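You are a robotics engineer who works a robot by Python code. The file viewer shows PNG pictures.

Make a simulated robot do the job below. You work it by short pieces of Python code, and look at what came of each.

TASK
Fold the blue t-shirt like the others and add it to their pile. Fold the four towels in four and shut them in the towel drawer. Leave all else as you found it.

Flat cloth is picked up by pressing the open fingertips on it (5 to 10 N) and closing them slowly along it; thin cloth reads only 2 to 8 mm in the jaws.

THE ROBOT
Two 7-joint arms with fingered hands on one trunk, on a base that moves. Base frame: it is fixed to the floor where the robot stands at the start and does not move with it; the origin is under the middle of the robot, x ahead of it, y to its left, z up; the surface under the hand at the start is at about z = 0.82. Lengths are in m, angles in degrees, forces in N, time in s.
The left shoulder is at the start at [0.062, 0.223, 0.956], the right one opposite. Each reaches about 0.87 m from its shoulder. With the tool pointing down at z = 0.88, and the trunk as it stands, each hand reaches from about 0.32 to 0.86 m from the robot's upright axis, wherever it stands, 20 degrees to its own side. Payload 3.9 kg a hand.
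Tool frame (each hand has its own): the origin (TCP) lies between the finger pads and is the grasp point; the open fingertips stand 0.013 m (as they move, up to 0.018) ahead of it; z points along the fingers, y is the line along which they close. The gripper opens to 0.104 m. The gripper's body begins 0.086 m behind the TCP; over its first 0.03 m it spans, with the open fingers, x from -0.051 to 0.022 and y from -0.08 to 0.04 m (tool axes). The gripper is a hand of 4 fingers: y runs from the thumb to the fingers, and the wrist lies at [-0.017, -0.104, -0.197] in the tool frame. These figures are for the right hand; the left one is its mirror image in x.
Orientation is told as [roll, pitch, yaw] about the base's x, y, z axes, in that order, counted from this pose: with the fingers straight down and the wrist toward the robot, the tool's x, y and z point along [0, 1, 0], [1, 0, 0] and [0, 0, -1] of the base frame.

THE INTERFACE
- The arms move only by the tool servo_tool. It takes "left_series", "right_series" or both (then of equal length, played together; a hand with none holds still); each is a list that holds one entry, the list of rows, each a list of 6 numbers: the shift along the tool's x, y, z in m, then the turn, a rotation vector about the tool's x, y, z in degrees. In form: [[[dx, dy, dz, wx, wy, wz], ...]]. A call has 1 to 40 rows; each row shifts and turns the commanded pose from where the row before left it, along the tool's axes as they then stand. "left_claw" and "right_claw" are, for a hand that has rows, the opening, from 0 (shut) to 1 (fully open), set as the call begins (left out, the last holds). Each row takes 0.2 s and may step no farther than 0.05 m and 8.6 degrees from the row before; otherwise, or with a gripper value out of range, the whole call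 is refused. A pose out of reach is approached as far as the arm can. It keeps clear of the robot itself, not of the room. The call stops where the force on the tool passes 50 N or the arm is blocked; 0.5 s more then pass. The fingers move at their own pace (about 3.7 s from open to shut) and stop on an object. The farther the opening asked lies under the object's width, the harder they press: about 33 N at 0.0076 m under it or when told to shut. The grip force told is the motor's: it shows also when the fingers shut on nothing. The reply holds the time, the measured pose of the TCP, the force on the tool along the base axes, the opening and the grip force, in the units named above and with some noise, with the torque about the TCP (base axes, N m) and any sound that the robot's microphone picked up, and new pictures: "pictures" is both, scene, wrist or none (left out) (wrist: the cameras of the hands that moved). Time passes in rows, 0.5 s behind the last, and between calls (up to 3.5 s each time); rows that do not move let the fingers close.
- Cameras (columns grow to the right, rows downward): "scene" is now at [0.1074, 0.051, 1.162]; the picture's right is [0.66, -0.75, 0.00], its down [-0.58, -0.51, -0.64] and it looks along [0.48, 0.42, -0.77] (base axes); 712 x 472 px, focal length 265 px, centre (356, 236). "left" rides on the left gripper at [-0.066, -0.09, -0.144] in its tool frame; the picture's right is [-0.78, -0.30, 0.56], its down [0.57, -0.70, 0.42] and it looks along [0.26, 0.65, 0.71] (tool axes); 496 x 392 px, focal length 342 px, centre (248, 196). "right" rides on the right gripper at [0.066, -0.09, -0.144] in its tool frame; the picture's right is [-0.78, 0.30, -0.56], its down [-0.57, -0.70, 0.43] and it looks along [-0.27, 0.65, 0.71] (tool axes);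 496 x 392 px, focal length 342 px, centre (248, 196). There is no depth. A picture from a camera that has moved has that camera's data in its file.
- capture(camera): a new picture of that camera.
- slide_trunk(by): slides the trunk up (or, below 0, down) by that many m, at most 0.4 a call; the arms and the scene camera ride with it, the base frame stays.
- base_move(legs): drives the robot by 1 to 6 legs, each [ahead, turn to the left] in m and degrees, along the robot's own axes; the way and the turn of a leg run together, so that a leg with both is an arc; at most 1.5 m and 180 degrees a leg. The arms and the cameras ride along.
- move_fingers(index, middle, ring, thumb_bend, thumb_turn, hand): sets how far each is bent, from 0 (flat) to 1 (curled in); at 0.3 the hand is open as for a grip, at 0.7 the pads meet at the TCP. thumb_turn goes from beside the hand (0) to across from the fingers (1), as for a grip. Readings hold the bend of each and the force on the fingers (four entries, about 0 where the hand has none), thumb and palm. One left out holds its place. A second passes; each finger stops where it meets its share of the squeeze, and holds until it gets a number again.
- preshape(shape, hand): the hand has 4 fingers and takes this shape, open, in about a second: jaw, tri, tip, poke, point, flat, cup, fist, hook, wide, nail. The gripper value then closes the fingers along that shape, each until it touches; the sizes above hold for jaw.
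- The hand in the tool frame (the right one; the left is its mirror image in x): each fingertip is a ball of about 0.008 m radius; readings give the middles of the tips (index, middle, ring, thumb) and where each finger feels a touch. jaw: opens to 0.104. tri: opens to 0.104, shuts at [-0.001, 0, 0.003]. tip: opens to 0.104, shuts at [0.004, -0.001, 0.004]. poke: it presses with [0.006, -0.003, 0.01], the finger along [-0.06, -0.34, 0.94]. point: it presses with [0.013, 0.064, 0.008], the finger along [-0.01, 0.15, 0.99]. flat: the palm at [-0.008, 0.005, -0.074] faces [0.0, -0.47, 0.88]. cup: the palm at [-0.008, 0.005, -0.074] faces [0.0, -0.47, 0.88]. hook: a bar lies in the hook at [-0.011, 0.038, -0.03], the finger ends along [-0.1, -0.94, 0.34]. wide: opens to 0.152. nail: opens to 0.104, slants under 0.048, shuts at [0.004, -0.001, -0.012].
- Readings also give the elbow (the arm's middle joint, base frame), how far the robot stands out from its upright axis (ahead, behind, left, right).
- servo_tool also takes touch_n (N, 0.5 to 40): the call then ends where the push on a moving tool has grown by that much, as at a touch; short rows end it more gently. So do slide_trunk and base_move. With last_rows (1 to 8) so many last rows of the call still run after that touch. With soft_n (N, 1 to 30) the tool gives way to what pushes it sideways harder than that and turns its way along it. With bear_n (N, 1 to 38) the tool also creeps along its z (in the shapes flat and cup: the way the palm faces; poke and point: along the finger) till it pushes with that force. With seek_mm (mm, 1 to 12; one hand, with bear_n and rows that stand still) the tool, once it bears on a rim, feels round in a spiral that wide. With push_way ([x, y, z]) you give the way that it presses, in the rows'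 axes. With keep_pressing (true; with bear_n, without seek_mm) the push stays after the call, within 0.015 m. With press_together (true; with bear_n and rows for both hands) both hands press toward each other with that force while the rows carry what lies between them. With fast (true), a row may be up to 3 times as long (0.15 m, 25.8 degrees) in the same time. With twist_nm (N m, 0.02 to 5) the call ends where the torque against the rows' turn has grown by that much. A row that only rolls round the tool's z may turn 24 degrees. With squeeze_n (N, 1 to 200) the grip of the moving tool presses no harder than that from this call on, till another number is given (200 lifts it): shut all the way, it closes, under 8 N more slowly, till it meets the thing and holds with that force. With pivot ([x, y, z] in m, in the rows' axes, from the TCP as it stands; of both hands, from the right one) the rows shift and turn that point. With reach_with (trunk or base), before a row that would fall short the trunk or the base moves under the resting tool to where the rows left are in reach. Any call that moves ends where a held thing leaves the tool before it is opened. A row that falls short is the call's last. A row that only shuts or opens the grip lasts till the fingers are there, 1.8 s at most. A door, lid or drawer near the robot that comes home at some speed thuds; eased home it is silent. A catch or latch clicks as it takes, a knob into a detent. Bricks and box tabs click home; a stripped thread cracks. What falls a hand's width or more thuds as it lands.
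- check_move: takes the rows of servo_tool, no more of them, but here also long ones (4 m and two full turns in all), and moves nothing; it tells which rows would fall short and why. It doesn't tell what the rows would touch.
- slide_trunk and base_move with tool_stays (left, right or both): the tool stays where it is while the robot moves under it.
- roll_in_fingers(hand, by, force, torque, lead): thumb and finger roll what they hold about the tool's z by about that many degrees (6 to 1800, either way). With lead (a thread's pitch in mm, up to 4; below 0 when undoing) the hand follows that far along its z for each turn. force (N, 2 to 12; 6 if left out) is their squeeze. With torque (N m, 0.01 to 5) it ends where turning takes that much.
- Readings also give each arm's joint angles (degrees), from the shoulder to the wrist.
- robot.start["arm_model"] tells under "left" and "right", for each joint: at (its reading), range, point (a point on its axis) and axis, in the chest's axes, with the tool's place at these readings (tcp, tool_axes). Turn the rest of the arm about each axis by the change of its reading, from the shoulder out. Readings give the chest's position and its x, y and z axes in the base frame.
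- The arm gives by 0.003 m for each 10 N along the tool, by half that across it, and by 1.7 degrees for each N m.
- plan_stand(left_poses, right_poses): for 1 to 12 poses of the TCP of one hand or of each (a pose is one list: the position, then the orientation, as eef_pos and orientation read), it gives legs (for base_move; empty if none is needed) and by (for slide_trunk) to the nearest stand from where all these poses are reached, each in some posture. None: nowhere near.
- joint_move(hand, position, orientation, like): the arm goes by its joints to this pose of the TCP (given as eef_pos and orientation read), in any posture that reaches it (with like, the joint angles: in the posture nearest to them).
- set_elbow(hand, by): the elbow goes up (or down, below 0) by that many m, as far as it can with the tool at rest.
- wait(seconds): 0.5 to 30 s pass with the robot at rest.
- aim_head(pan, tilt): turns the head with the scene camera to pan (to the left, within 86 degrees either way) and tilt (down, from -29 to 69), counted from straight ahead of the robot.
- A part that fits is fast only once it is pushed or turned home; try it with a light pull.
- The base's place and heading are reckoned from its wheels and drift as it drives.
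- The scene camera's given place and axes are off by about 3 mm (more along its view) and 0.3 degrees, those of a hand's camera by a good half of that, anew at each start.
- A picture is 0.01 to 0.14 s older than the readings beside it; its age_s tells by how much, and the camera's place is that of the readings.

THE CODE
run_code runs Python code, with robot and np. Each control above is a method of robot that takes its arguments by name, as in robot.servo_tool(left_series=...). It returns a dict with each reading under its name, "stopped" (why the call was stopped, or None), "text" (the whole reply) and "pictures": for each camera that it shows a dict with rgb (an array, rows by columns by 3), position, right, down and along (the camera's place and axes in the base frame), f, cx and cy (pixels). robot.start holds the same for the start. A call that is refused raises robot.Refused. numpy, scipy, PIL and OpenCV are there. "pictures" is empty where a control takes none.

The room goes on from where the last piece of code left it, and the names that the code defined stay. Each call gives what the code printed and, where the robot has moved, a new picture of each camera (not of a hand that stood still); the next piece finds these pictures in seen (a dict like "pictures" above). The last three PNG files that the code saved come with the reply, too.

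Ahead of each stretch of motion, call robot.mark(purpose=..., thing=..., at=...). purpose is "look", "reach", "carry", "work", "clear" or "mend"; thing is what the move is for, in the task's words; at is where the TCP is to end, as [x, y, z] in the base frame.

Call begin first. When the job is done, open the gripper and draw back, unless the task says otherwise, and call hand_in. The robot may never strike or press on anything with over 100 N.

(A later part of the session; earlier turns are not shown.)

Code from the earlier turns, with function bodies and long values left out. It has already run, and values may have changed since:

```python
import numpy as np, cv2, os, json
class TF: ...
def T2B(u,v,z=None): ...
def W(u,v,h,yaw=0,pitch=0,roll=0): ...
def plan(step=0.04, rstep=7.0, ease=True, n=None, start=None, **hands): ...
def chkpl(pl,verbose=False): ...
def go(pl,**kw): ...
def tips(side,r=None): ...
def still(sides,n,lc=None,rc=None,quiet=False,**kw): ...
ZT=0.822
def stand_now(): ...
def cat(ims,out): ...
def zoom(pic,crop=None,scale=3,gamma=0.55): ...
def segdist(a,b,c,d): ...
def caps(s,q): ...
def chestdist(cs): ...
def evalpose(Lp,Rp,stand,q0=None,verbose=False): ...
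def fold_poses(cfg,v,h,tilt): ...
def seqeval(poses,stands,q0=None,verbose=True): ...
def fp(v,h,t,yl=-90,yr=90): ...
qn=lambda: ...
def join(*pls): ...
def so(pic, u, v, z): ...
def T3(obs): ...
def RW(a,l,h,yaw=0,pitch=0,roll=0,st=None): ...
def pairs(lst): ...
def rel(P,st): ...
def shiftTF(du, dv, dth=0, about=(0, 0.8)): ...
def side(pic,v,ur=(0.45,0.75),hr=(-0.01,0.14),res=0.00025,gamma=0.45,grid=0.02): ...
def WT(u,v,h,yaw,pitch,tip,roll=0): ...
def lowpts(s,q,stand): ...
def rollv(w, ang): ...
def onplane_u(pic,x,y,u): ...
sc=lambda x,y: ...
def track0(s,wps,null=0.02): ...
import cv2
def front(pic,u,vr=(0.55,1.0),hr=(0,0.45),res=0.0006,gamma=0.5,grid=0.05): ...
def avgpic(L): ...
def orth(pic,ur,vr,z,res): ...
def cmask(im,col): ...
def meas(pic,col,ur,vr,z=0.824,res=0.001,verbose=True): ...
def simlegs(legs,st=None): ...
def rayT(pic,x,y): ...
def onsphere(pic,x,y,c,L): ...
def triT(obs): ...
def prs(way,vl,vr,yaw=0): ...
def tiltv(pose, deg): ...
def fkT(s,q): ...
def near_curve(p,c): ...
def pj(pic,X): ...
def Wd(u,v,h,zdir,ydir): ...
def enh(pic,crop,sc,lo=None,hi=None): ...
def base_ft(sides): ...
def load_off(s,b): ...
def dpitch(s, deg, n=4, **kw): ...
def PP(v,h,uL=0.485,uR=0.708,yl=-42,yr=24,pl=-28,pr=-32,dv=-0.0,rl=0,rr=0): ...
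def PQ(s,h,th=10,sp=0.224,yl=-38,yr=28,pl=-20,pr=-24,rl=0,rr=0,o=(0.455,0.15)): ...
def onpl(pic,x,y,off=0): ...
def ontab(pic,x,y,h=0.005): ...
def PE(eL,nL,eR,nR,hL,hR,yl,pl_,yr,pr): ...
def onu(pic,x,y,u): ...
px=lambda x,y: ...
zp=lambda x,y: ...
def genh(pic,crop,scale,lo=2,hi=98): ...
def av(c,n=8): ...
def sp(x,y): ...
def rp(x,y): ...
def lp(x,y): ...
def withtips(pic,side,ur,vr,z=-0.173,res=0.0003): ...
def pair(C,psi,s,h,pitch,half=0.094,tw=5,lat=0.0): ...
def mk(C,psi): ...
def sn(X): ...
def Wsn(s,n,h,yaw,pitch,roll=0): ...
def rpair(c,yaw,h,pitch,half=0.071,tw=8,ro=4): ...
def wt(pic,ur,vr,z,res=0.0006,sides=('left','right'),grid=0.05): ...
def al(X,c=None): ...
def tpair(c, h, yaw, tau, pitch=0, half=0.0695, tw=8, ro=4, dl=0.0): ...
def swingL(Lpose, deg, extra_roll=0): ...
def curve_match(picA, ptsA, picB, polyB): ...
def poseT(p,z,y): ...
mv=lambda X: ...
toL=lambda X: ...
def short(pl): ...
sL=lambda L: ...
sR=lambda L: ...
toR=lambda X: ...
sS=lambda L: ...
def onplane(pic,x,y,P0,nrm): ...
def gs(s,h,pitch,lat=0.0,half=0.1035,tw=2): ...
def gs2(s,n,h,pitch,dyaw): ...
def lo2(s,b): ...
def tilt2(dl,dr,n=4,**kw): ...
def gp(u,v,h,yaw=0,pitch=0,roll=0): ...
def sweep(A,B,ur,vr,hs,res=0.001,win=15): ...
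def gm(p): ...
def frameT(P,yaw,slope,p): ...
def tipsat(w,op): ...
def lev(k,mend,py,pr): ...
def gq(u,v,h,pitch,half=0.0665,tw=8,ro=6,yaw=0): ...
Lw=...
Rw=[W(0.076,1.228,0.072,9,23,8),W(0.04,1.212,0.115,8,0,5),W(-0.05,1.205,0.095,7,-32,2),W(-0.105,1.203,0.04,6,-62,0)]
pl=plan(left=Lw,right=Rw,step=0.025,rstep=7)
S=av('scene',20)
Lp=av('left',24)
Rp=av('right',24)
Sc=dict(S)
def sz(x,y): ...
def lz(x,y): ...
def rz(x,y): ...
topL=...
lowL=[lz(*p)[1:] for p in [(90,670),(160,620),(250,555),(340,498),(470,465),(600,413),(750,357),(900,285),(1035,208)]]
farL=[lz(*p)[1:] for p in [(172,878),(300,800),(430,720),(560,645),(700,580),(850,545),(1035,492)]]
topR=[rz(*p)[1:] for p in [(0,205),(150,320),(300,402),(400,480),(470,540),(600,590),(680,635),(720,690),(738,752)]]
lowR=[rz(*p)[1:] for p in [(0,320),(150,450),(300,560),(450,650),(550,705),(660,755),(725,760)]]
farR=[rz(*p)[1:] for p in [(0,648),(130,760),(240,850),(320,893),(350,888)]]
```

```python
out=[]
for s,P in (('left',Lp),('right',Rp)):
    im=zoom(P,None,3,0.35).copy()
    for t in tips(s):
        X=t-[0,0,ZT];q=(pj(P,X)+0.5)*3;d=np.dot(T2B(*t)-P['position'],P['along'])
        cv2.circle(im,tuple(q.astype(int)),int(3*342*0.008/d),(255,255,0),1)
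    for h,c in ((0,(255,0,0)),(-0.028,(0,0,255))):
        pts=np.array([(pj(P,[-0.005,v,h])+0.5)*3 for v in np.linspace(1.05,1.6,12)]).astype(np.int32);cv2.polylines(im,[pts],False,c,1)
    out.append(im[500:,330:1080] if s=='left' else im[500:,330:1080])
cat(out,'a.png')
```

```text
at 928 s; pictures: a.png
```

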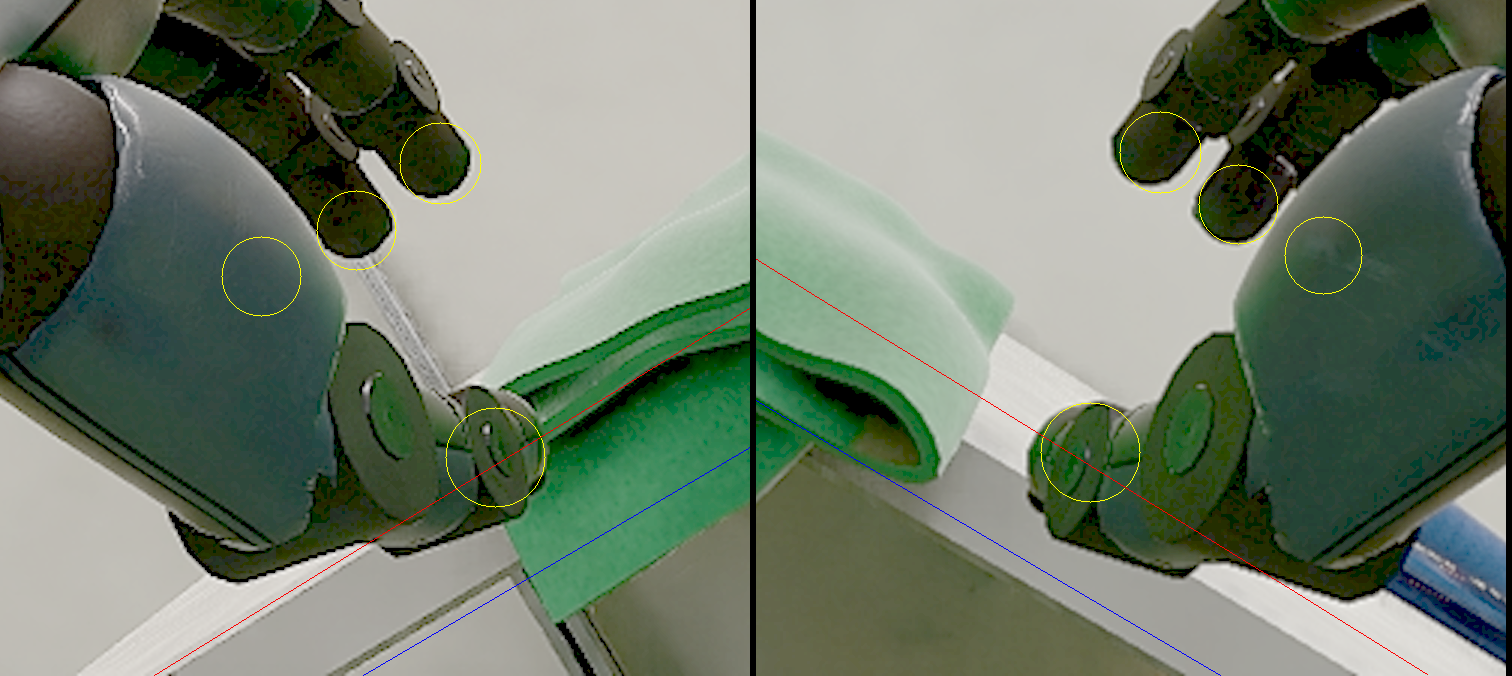

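```python
gL=np.array([-0.011,1.397,0.0175]);gR=np.array([-0.026,1.228,-0.007])
Lw=[W(-0.07,1.397,0.021,-6,-62,0),W(gL[0]-0.028,gL[1],gL[2]-0.001,-6,-62,0)]
Rw=[W(-0.085,1.222,0.004,6,-62,0),W(gR[0]-0.032,gR[1],gR[2]-0.001,6,-62,0)]
o=seqeval(list(zip(Lw,Rw)),[stand_now()]*2,qn())
r=go(plan(left=Lw,right=Rw,step=0.016),lc=0.36,rc=0.36)
def tipview(s,P,crop,sc=4,g=0.33):
    im=zoom(P,None,sc,g).copy()
    for t in tips(s):
        X=t-[0,0,ZT];q=(pj(P,X)+0.5)*sc;d=np.dot(T2B(*t)-P['position'],P['along'])
        cv2.circle(im,tuple(q.astype(int)),int(sc*342*0.008/d),(255,255,0),1)
    x0,y0,x1,y1=[int(c*sc) for c in crop];return im[y0:y1,x0:x1]
S=av('scene',10);Lp2=av('left',12);Rp2=av('right',12)
cat([tipview('left',Lp2,(200,150,440,392),3.2),tipview('right',Rp2,(56,150,296,392),3.2)],'a.png')
cat([zoom(S,(272,172,392,260),8,0.45)],'c.png')
```

```text
(np.float64(-0.6101668221572155), np.float64(1.3012754751979587), np.float64(-0.35275710291423756), np.float64(1.159)) err 0.000 mg 43 chest 0.082 arms 0.042 {'left': [19, 49, -69, 101, -78, -64, 126], 'right': [18, 45, -70, 98, -81, -65, 125]}
(np.float64(-0.6101668221572155), np.float64(1.3012754751979587), np.float64(-0.35275710291423756), np.float64(1.159)) err 0.000 mg 45 chest 0.076 arms 0.039 {'left': [20, 46, -66, 95, -79, -60, 127], 'right': [19, 41, -69, 92, -81, -62, 127]}
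t=929.6 stopped=None
 L uvh=[-0.0379  1.3972  0.0163] rpy=[  0.2 -62.2  -6.2] F=[-0.2, -0.7, 0.8] w=0.0372 g=0.1 ff=[0.0, 0.0, 0.0, 0.0, 0.0, 0.0] q=[  57   50 -112   98  -53  -86  140] elb=[-0.31  1.69  1.06]
 R uvh=[-0.0571  1.2285 -0.0077] rpy=[ -0.4 -62.    6.3] F=[-1.5, -0.7, -0.5] w=0.0369 g=0.0 ff=[0.0, 0.1, 0.0, 0.0, 0.0, 0.0] q=[ 40  46 -94  93 -65 -78 132] elb=[-0.36  0.91  1.  ]
 base uv=[-0.612  1.307] hd=-0.4 chest z=1.159
  | left joints allow a turn about the tool's z of: [140.0, -130.0]
  | right joints allow a turn about the tool's z of: [120.0, -140.0]
at 930 s; pictures: scene, right, left, a.png, c.png
```

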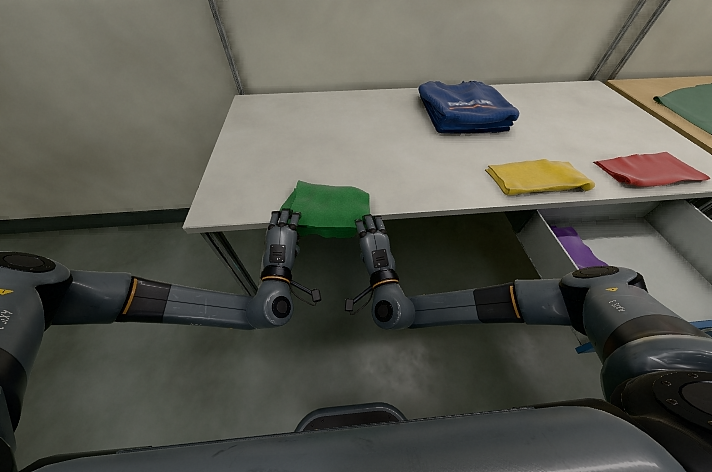

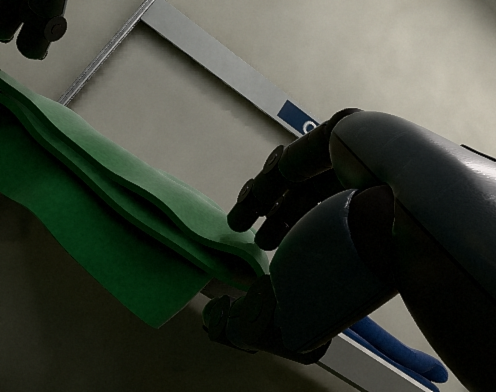

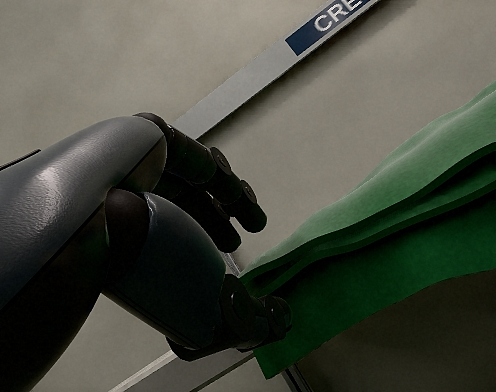

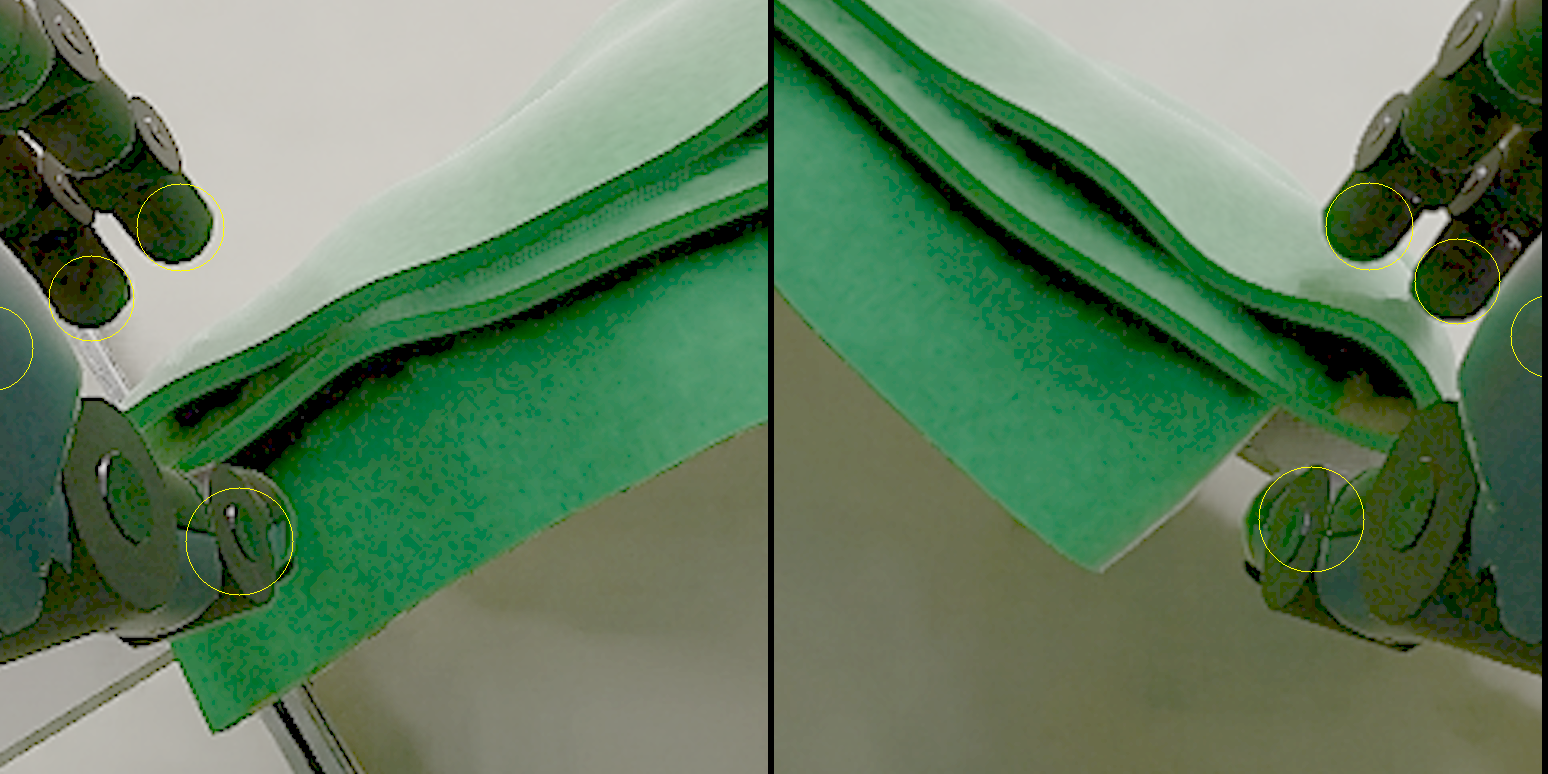

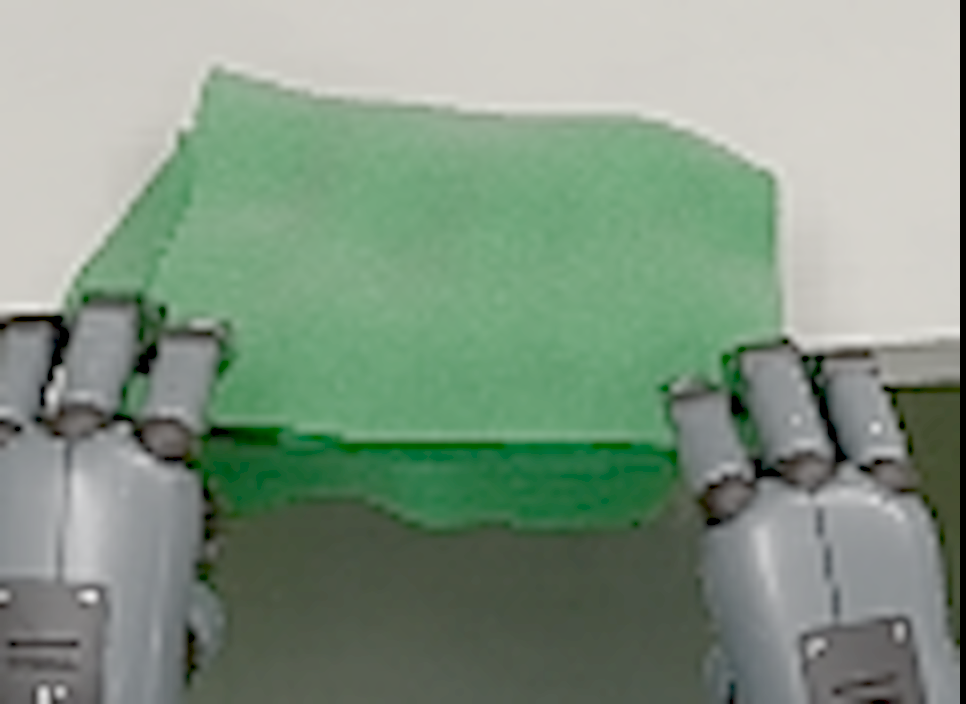

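```python
print(triT([lz(172,878),(Lp2,200+215/3.2-0.5,150+735/3.2-0.5)]),triT([rz(345,890),(Rp2,56+329/3.2-0.5,150+572/3.2-0.5)]))
Lw=[W(-0.026,1.397,0.0145,-6,-62,0),W(-0.013,1.397,0.016,-6,-62,0)]
Rw=[W(-0.042,1.228,-0.003,6,-62,0),W(-0.026,1.228,-0.002,6,-62,0)]
r=go(plan(left=Lw,right=Rw,step=0.007),rc=0.42)
S=av('scene',10);Lp2=av('left',12);Rp2=av('right',12)
cat([tipview('left',Lp2,(200,150,440,392),3.2),tipview('right',Rp2,(56,150,296,392),3.2)],'a.png')
cat([zoom(S,(272,172,392,260),8,0.45)],'c.png')
```

```text
(array([-0.0095,  1.4325, -0.0396]), [0.0005, 0.0005]) (array([-0.0278,  1.2433, -0.0619]), [0.0001, 0.0001])
t=931.4 stopped=None
 L uvh=[-0.0134  1.3968  0.0168] rpy=[  0.3 -62.2  -6.3] F=[-0.4, -0.7, 0.8] w=0.0372 g=0.1 ff=[0.1, 0.0, 0.0, 0.1, 0.2, 0.0] q=[  58   49 -110   94  -52  -83  141] elb=[-0.31  1.69  1.06]
 R uvh=[-0.0264  1.2281 -0.003 ] rpy=[  0.7 -62.1   5.4] F=[-1.4, -0.8, -0.4] w=0.0420 g=0.0 ff=[0.0, 0.0, 0.1, 0.0, 0.1, 0.0] q=[ 42  44 -93  89 -63 -76 134] elb=[-0.35  0.92  1.  ]
 base uv=[-0.612  1.307] hd=-0.4 chest z=1.159
  | left joints allow a turn about the tool's z of: [150.0, -130.0]
  | right joints allow a turn about the tool's z of: [120.0, -140.0]
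at 931 s; pictures: scene, right, left, a.png, c.png
```

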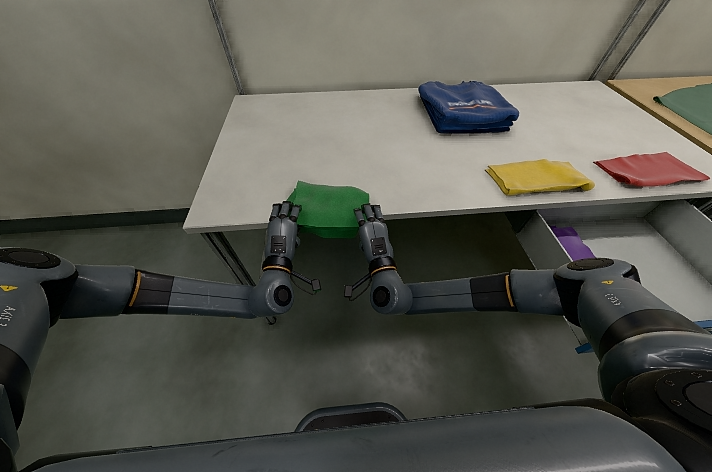

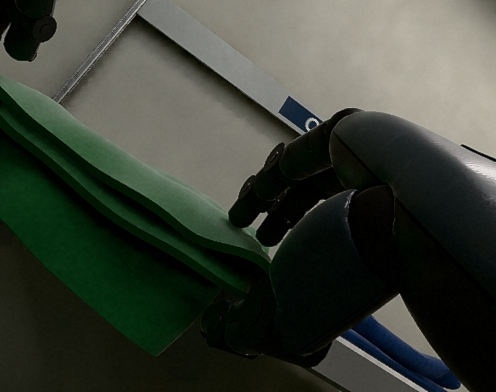

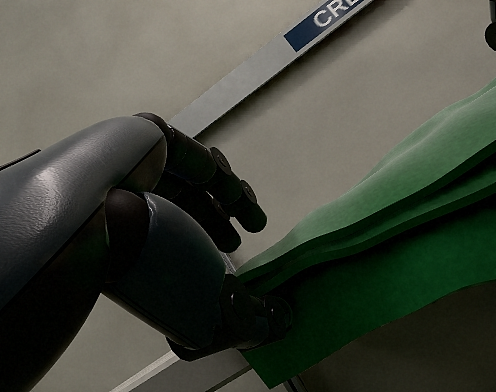

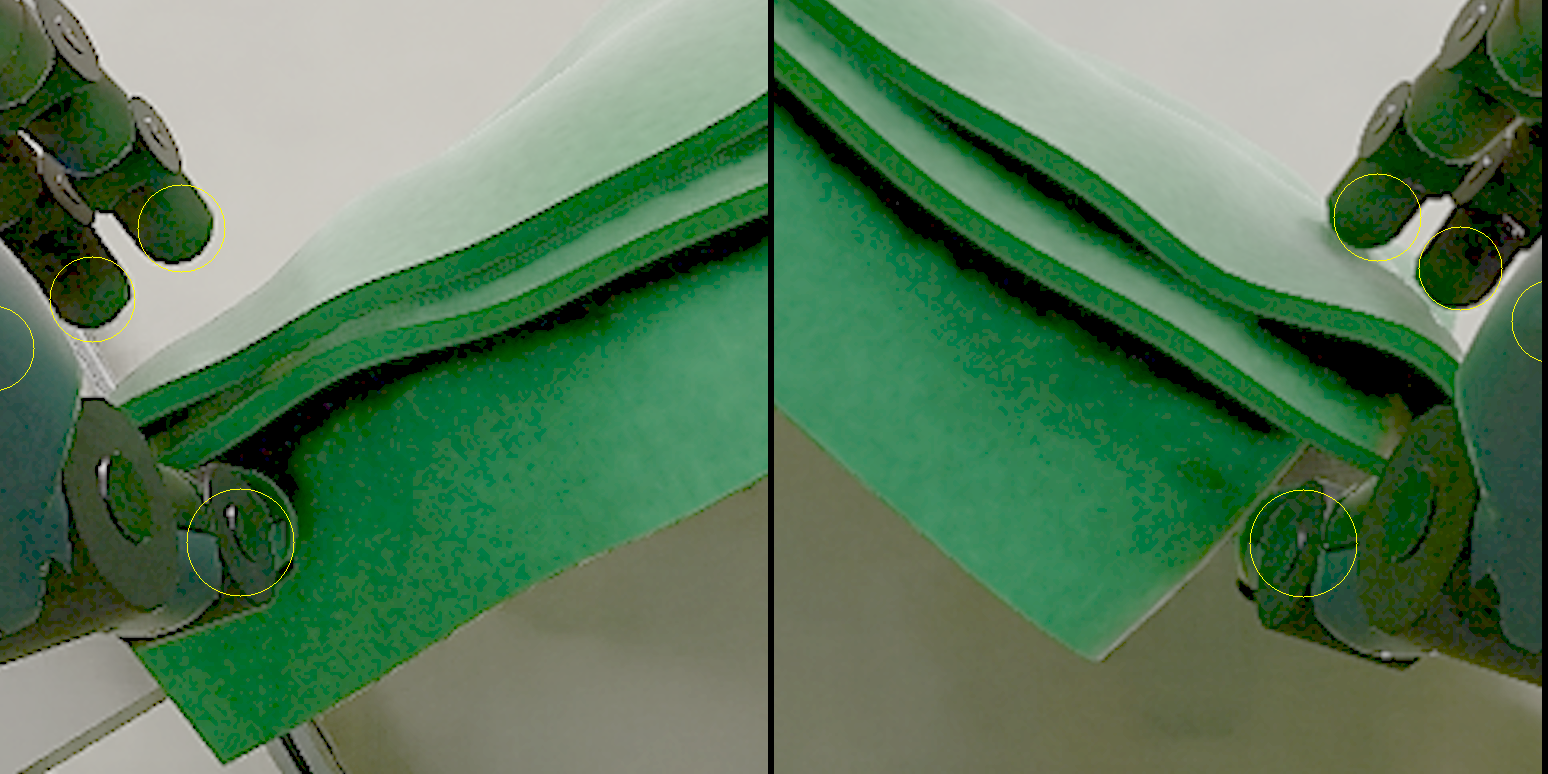

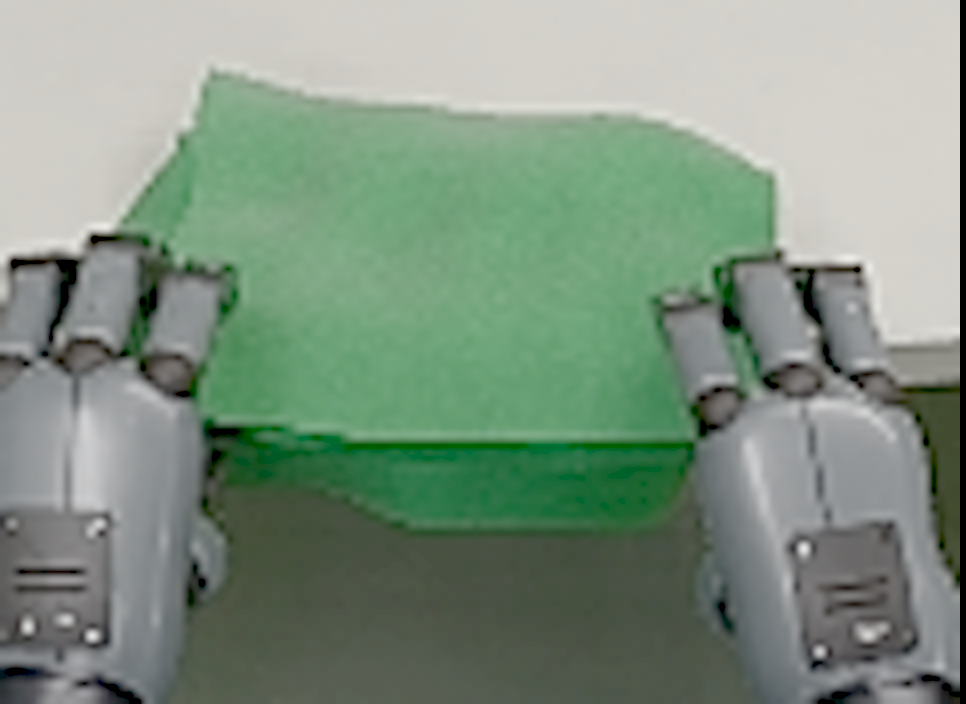

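```python
pl=plan(left=[W(-0.011,1.397,0.025,-6,-62,0)],right=[W(-0.026,1.228,0.002,6,-62,0)],n=5,ease=False)
for s in pl: pl[s]=pl[s]+[pl[s][-1]]*5
r=go(pl,lc=0,rc=0)
for s in ('left','right'):
    t=tips(s);print(s,'thumb-index',np.linalg.norm(t[0]-t[3]).round(4),'thumb-middle',np.linalg.norm(t[1]-t[3]).round(4))
S=av('scene',10);Lp2=av('left',12);Rp2=av('right',12)
cat([tipview('left',Lp2,(200,150,440,392),3.2),tipview('right',Rp2,(56,150,296,392),3.2)],'a.png')
cat([zoom(S,(272,172,392,260),8,0.45)],'c.png')
```

```text
t=934.6 stopped=None
 L uvh=[-0.0117  1.3972  0.0245] rpy=[ -0.4 -61.8  -5.7] F=[-0.4, -0.8, 0.8] w=0.0000 g=33.5 ff=[0.0, 0.0, 0.1, 0.0, 0.0, 0.0] q=[  58   50 -110   95  -52  -82  141] elb=[-0.31  1.69  1.07]
 R uvh=[-0.0262  1.2283  0.0061] rpy=[ -0.2 -62.6   6.1] F=[-1.9, -0.7, 5.8] w=0.0000 g=32.4 ff=[0.0, 0.0, 0.0, 0.0, 0.0, 0.0] q=[ 43  45 -93  90 -63 -76 134] elb=[-0.35  0.92  1.01]
 base uv=[-0.612  1.307] hd=-0.4 chest z=1.159
  | left joints allow a turn about the tool's z of: [140.0, -130.0]
  | right joints allow a turn about the tool's z of: [120.0, -140.0]
left thumb-index 0.0195 thumb-middle 0.0212
right thumb-index 0.019 thumb-middle 0.0258
at 935 s; pictures: scene, right, left, a.png, c.png
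```

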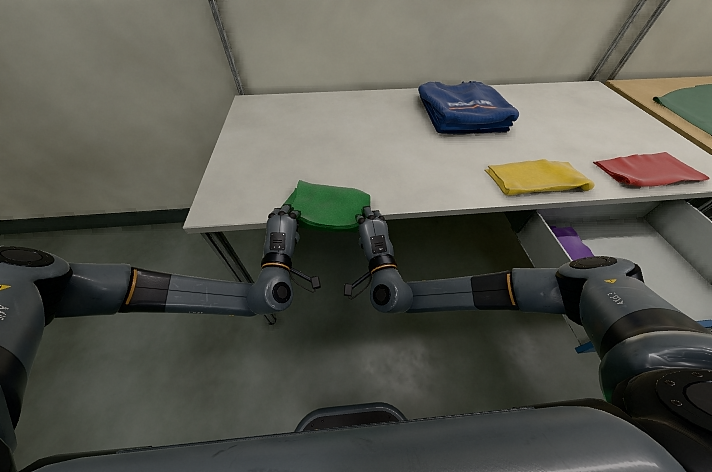

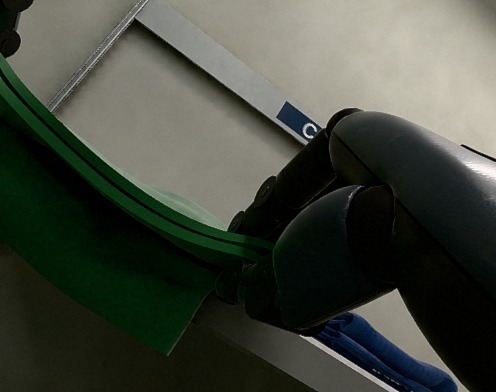

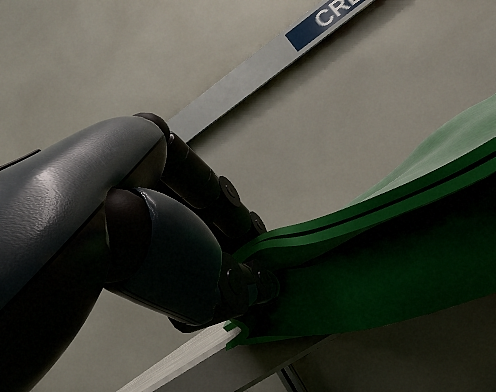

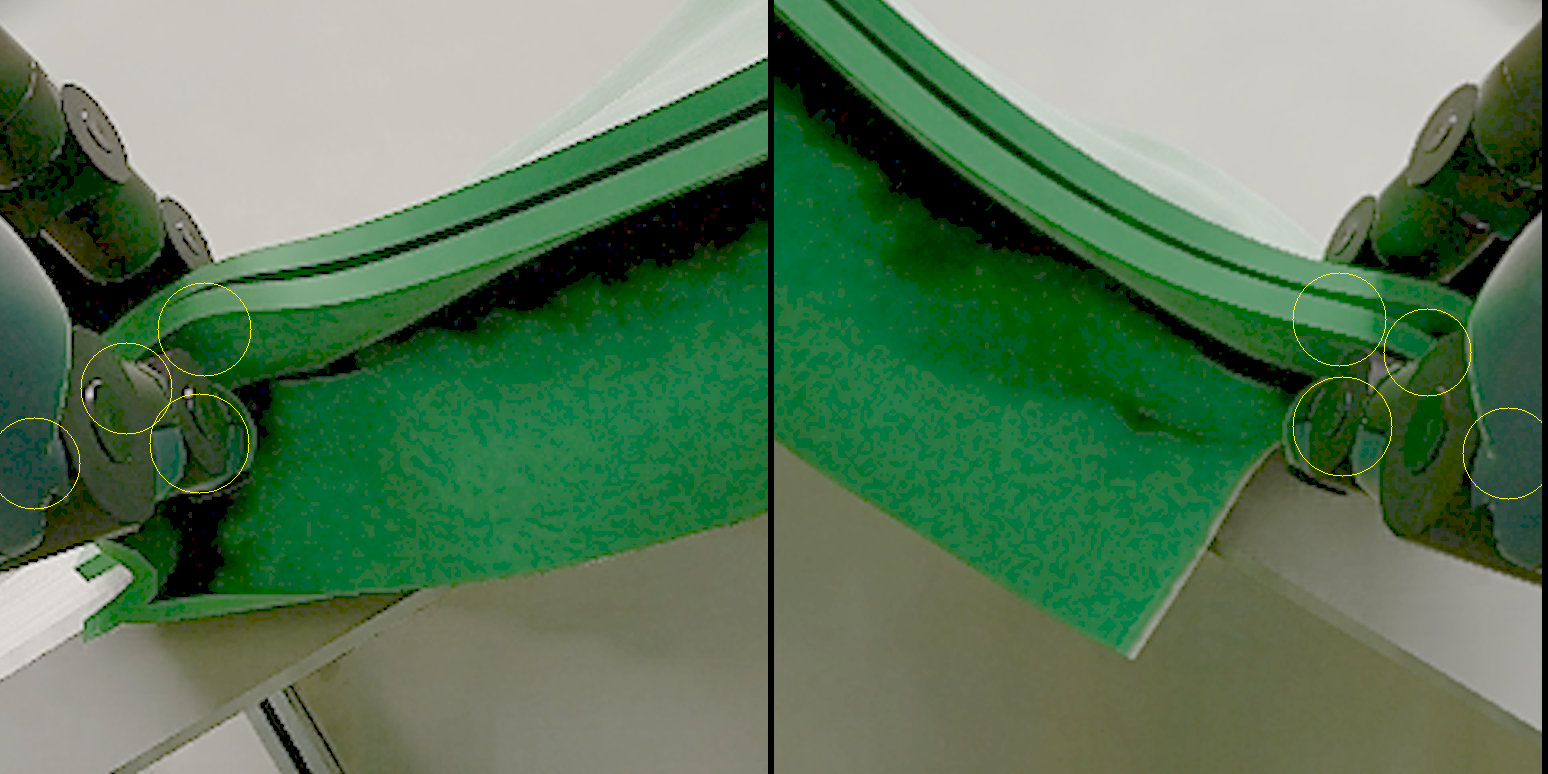

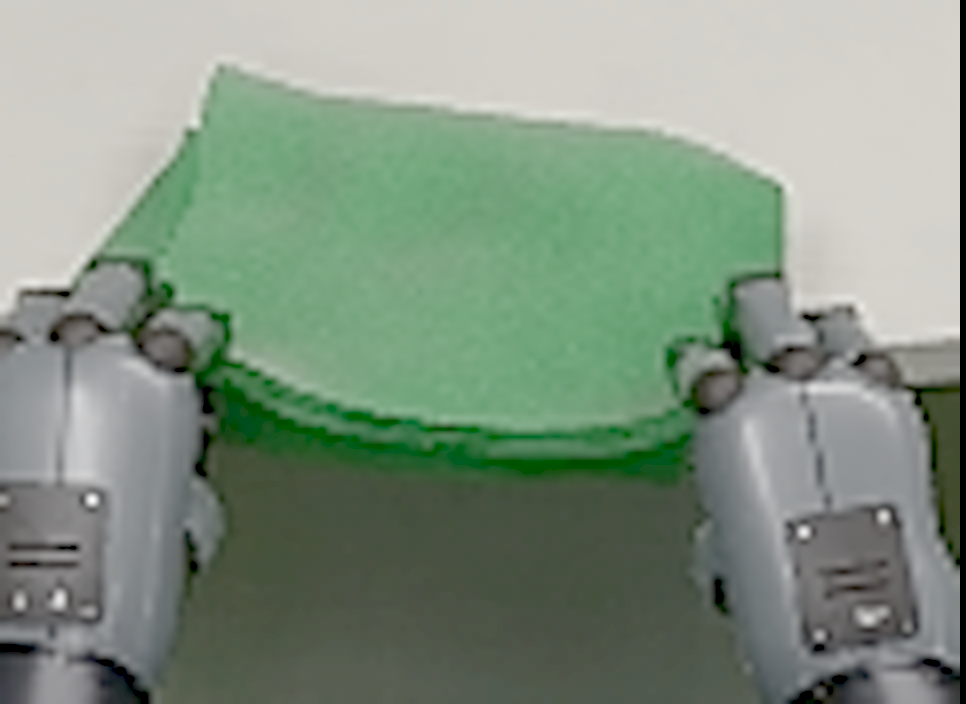

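```python
Lw=[W(-0.008,1.397,0.05,-6,-58,0),W(0.008,1.398,0.085,-6,-46,0)]
Rw=[W(-0.022,1.228,0.038,6,-58,0),W(-0.002,1.228,0.078,6,-46,0)]
robot.mark(purpose='carry',thing='green towel',at=list(map(float,W(0.1,1.228,0.33)[0])))
r=go(plan(left=Lw,right=Rw,step=0.014))
for s in ('left','right'):
    t=tips(s);print(s,'thumb-index',np.linalg.norm(t[0]-t[3]).round(4),'thumb-middle',np.linalg.norm(t[1]-t[3]).round(4))
S=av('scene',10);Lp2=av('left',8);Rp2=av('right',8)
cat([zoom(Lp2,None,1.6,0.4),zoom(Rp2,None,1.6,0.4)],'a.png')
cat([zoom(S,(272,160,392,260),8,0.45)],'c.png')
```

```text
t=937.5 stopped=None
 L uvh=[0.0085 1.3978 0.085 ] rpy=[ -0.1 -46.1  -6.3] F=[0.0, -1.4, 0.3] w=0.0000 g=32.7 ff=[0.0, 0.1, 0.0, 0.0, 0.0, 0.0] q=[  69   61 -106  111  -31  -67  129] elb=[-0.31  1.72  1.14]
 R uvh=[-9.000e-04  1.228e+00  7.330e-02] rpy=[  0.1 -45.6   5.7] F=[-0.9, -0.1, -0.7] w=0.0000 g=33.7 ff=[0.0, 0.0, 0.0, 0.0, 0.1, 0.1] q=[ 50  55 -86 109 -35 -65 114] elb=[-0.34  0.89  1.06]
 base uv=[-0.612  1.307] hd=-0.4 chest z=1.160
  | left joints allow a turn about the tool's z of: [60.0, -150.0]
  | right joints allow a turn about the tool's z of: [60.0, -360.0]
left thumb-index 0.0188 thumb-middle 0.0215
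right thumb-index 0.019 thumb-middle 0.0237
at 937 s; pictures: scene, right, left, a.png, c.png
```

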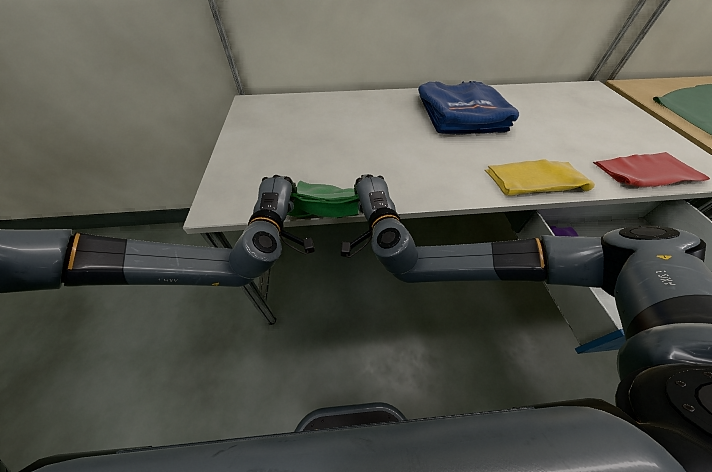

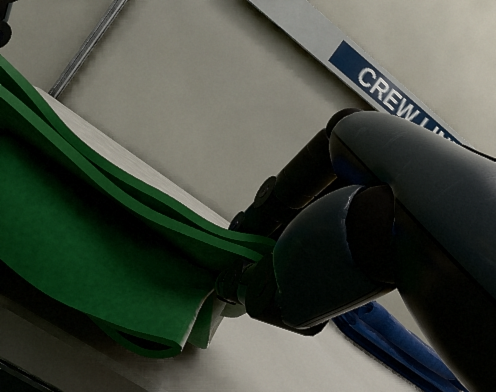

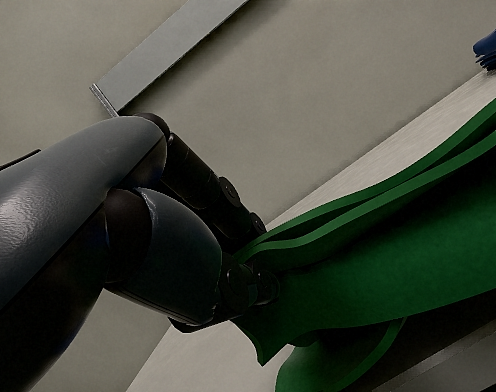

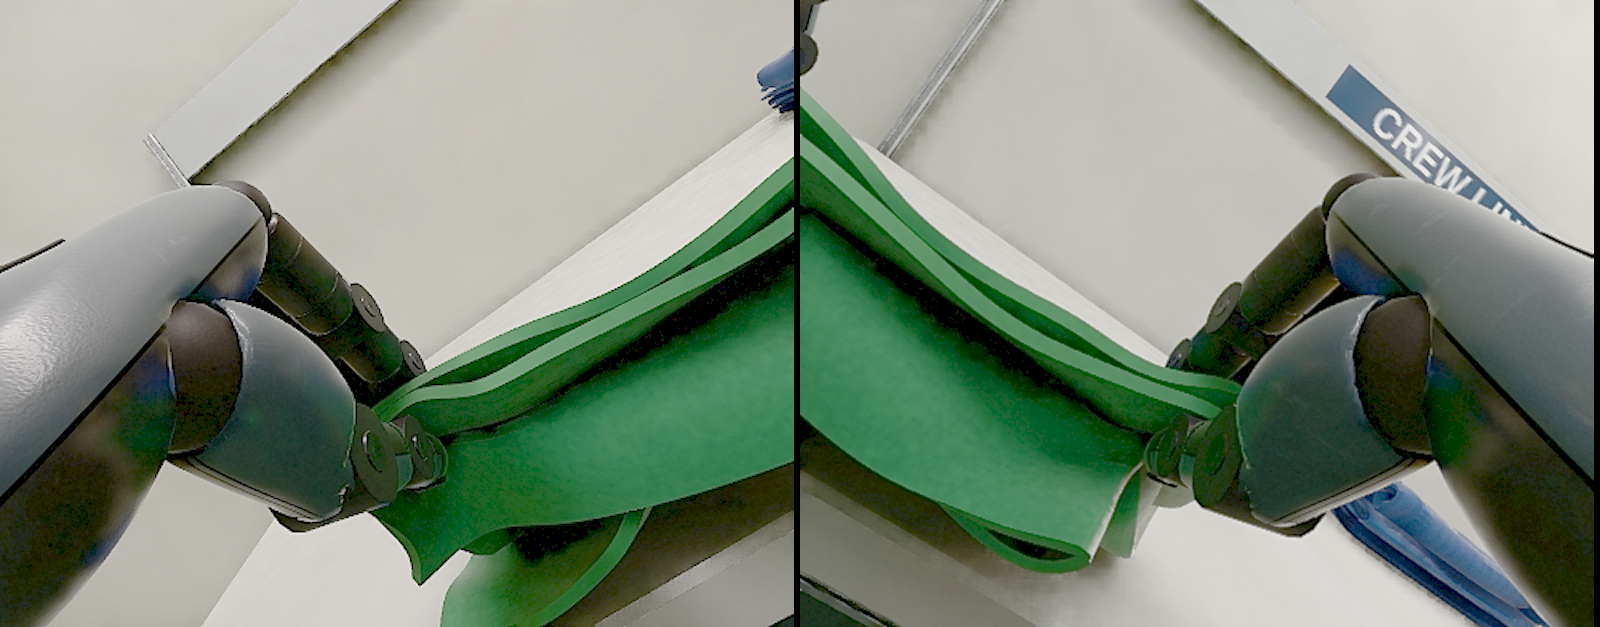

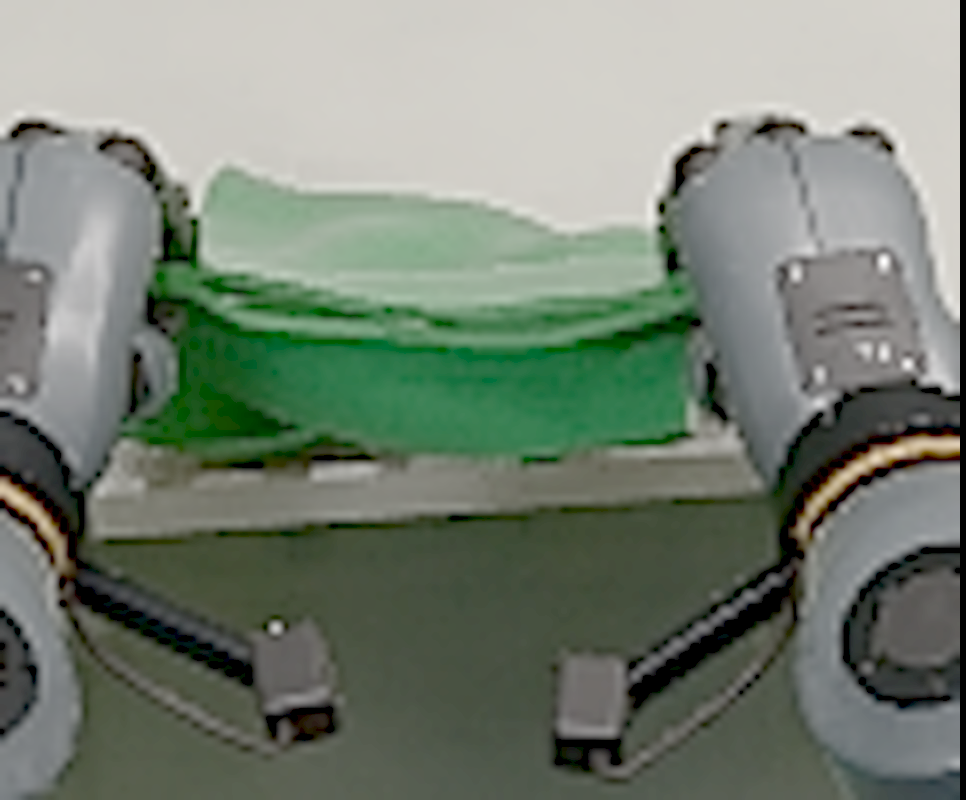

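```python
wl=W(0.004,1.398,0.066,-6,-72,0);wr=W(-0.006,1.228,0.056,6,-72,0)
robot.mark(purpose='mend',thing='green towel',at=list(map(float,wr[0])))
r=go(plan(left=[wl],right=[wr],step=0.012,rstep=6),quiet=True)
print(tips('right')-[0,0,ZT])
wr2=(wr[0]+0.017*wr[1][:,1],wr[1])
pl=plan(right=[wr2],n=5,ease=False);pl['right']+=[pl['right'][-1]]*2
r=go(pl,rc=0.28)
print(tips('right')-[0,0,ZT])
S=av('scene',10);Lp2=av('left',8);Rp2=av('right',8)
cat([zoom(Lp2,None,1.6,0.4),zoom(Rp2,None,1.6,0.4)],'a.png')
```

```text
[[-2.88575016e-04  1.23553365e+00  6.12508432e-02]
 [ 4.88191315e-03  1.21818949e+00  6.41776324e-02]
 [-4.04859986e-03  1.19911825e+00  5.63192957e-02]
 [-6.60840648e-03  1.22780371e+00  4.64384272e-02]]
t=940.8 stopped=None
 L uvh=[0.0034 1.3979 0.0661] rpy=[  0.1 -71.8  -6. ] F=[-0.4, -0.8, 0.6] w=0.0000 g=32.8 ff=[0.0, 0.0, 0.1, 0.0, 0.0, 0.0] q=[  60   49 -109   92  -56  -87  142] elb=[-0.3   1.68  1.07]
 R uvh=[-5.0000e-04  1.2276e+00  7.2400e-02] rpy=[ -0.4 -71.9   6.1] F=[-1.3, -1.0, -1.1] w=0.0294 g=0.1 ff=[0.1, 0.1, 0.1, 0.0, 0.0, 0.1] q=[ 46  46 -90  91 -67 -78 134] elb=[-0.34  0.91  1.02]
 base uv=[-0.612  1.307] hd=-0.4 chest z=1.159
  | right joints allow a turn about the tool's z of: [120.0, -140.0]
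[[ 0.00880973  1.23747739  0.0923948 ]
 [ 0.01039824  1.21763739  0.0927834 ]
 [ 0.0095725   1.19745364  0.09344257]
 [-0.00462341  1.2272826   0.04935346]]
at 942 s; pictures: scene, right, left, a.png
```

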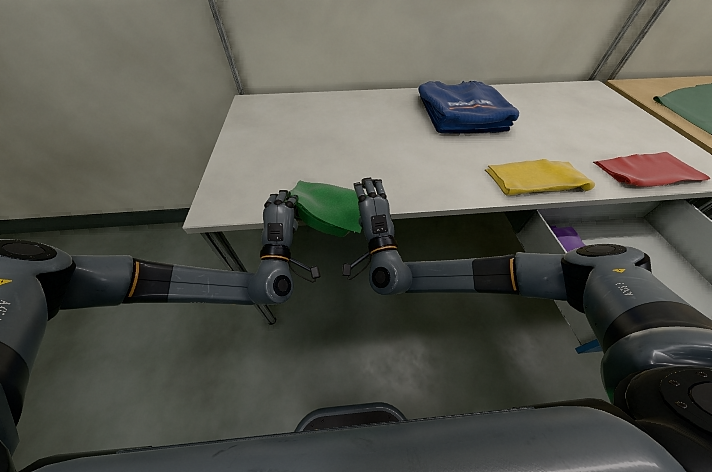

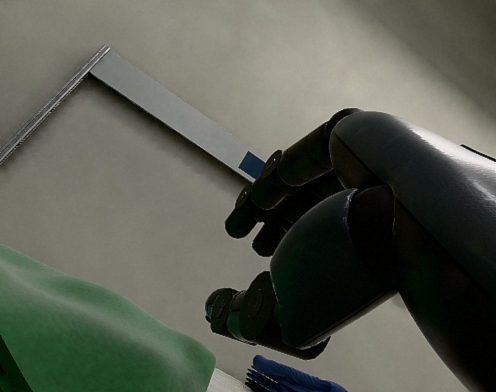

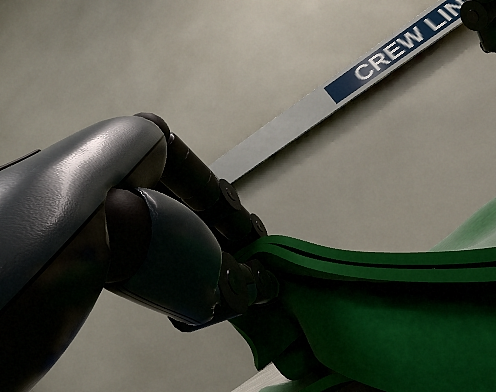

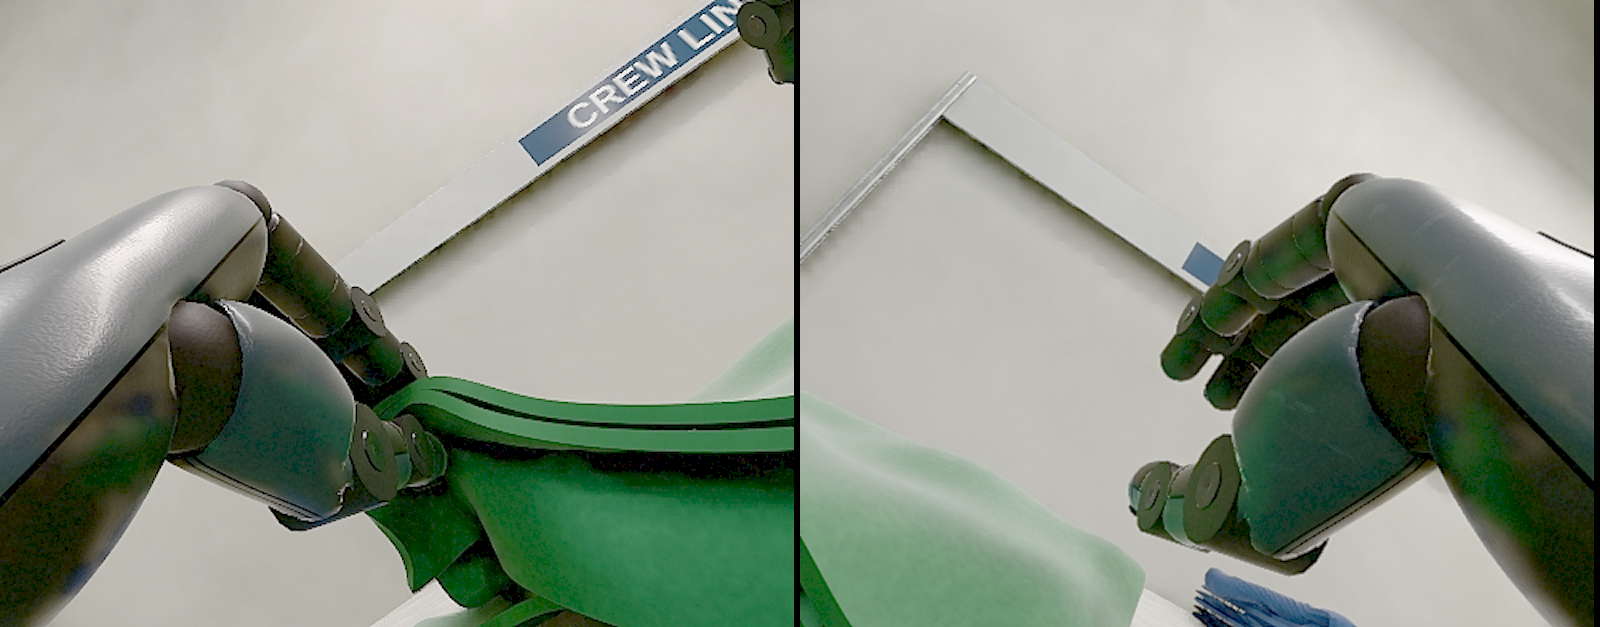

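```python
r=go(plan(right=[W(-0.06,1.226,0.06,6,-72,0),W(-0.098,1.222,0.012,6,-72,0)],step=0.018),rc=0.36)
S=av('scene',16);Rp=av('right',16);Lp=av('left',8)
cat([tipview('right',Rp,(0,100,330,392),3)],'a.png')
cat([zoom(S,(272,165,402,265),8,0.45)],'c.png')
```

```text
t=943.8 stopped=None
 L uvh=[0.0035 1.398  0.0661] rpy=[  0.1 -71.8  -5.9] F=[-0.2, -0.9, 0.5] w=0.0000 g=33.3 ff=[0.0, 0.0, 0.0, 0.1, 0.1, 0.1] q=[  60   49 -109   92  -56  -87  142] elb=[-0.3   1.68  1.07]
 R uvh=[-0.0979  1.2228  0.0118] rpy=[ -0.5 -71.9   6.3] F=[-1.3, -0.5, -0.5] w=0.0360 g=0.0 ff=[0.1, 0.1, 0.0, 0.1, 0.0, 0.0] q=[ 36  46 -95  94 -75 -88 133] elb=[-0.37  0.91  0.99]
 base uv=[-0.612  1.307] hd=-0.4 chest z=1.158
  | right joints allow a turn about the tool's z of: [100.0, -210.0]
at 944 s; pictures: scene, right, a.png, c.png
```

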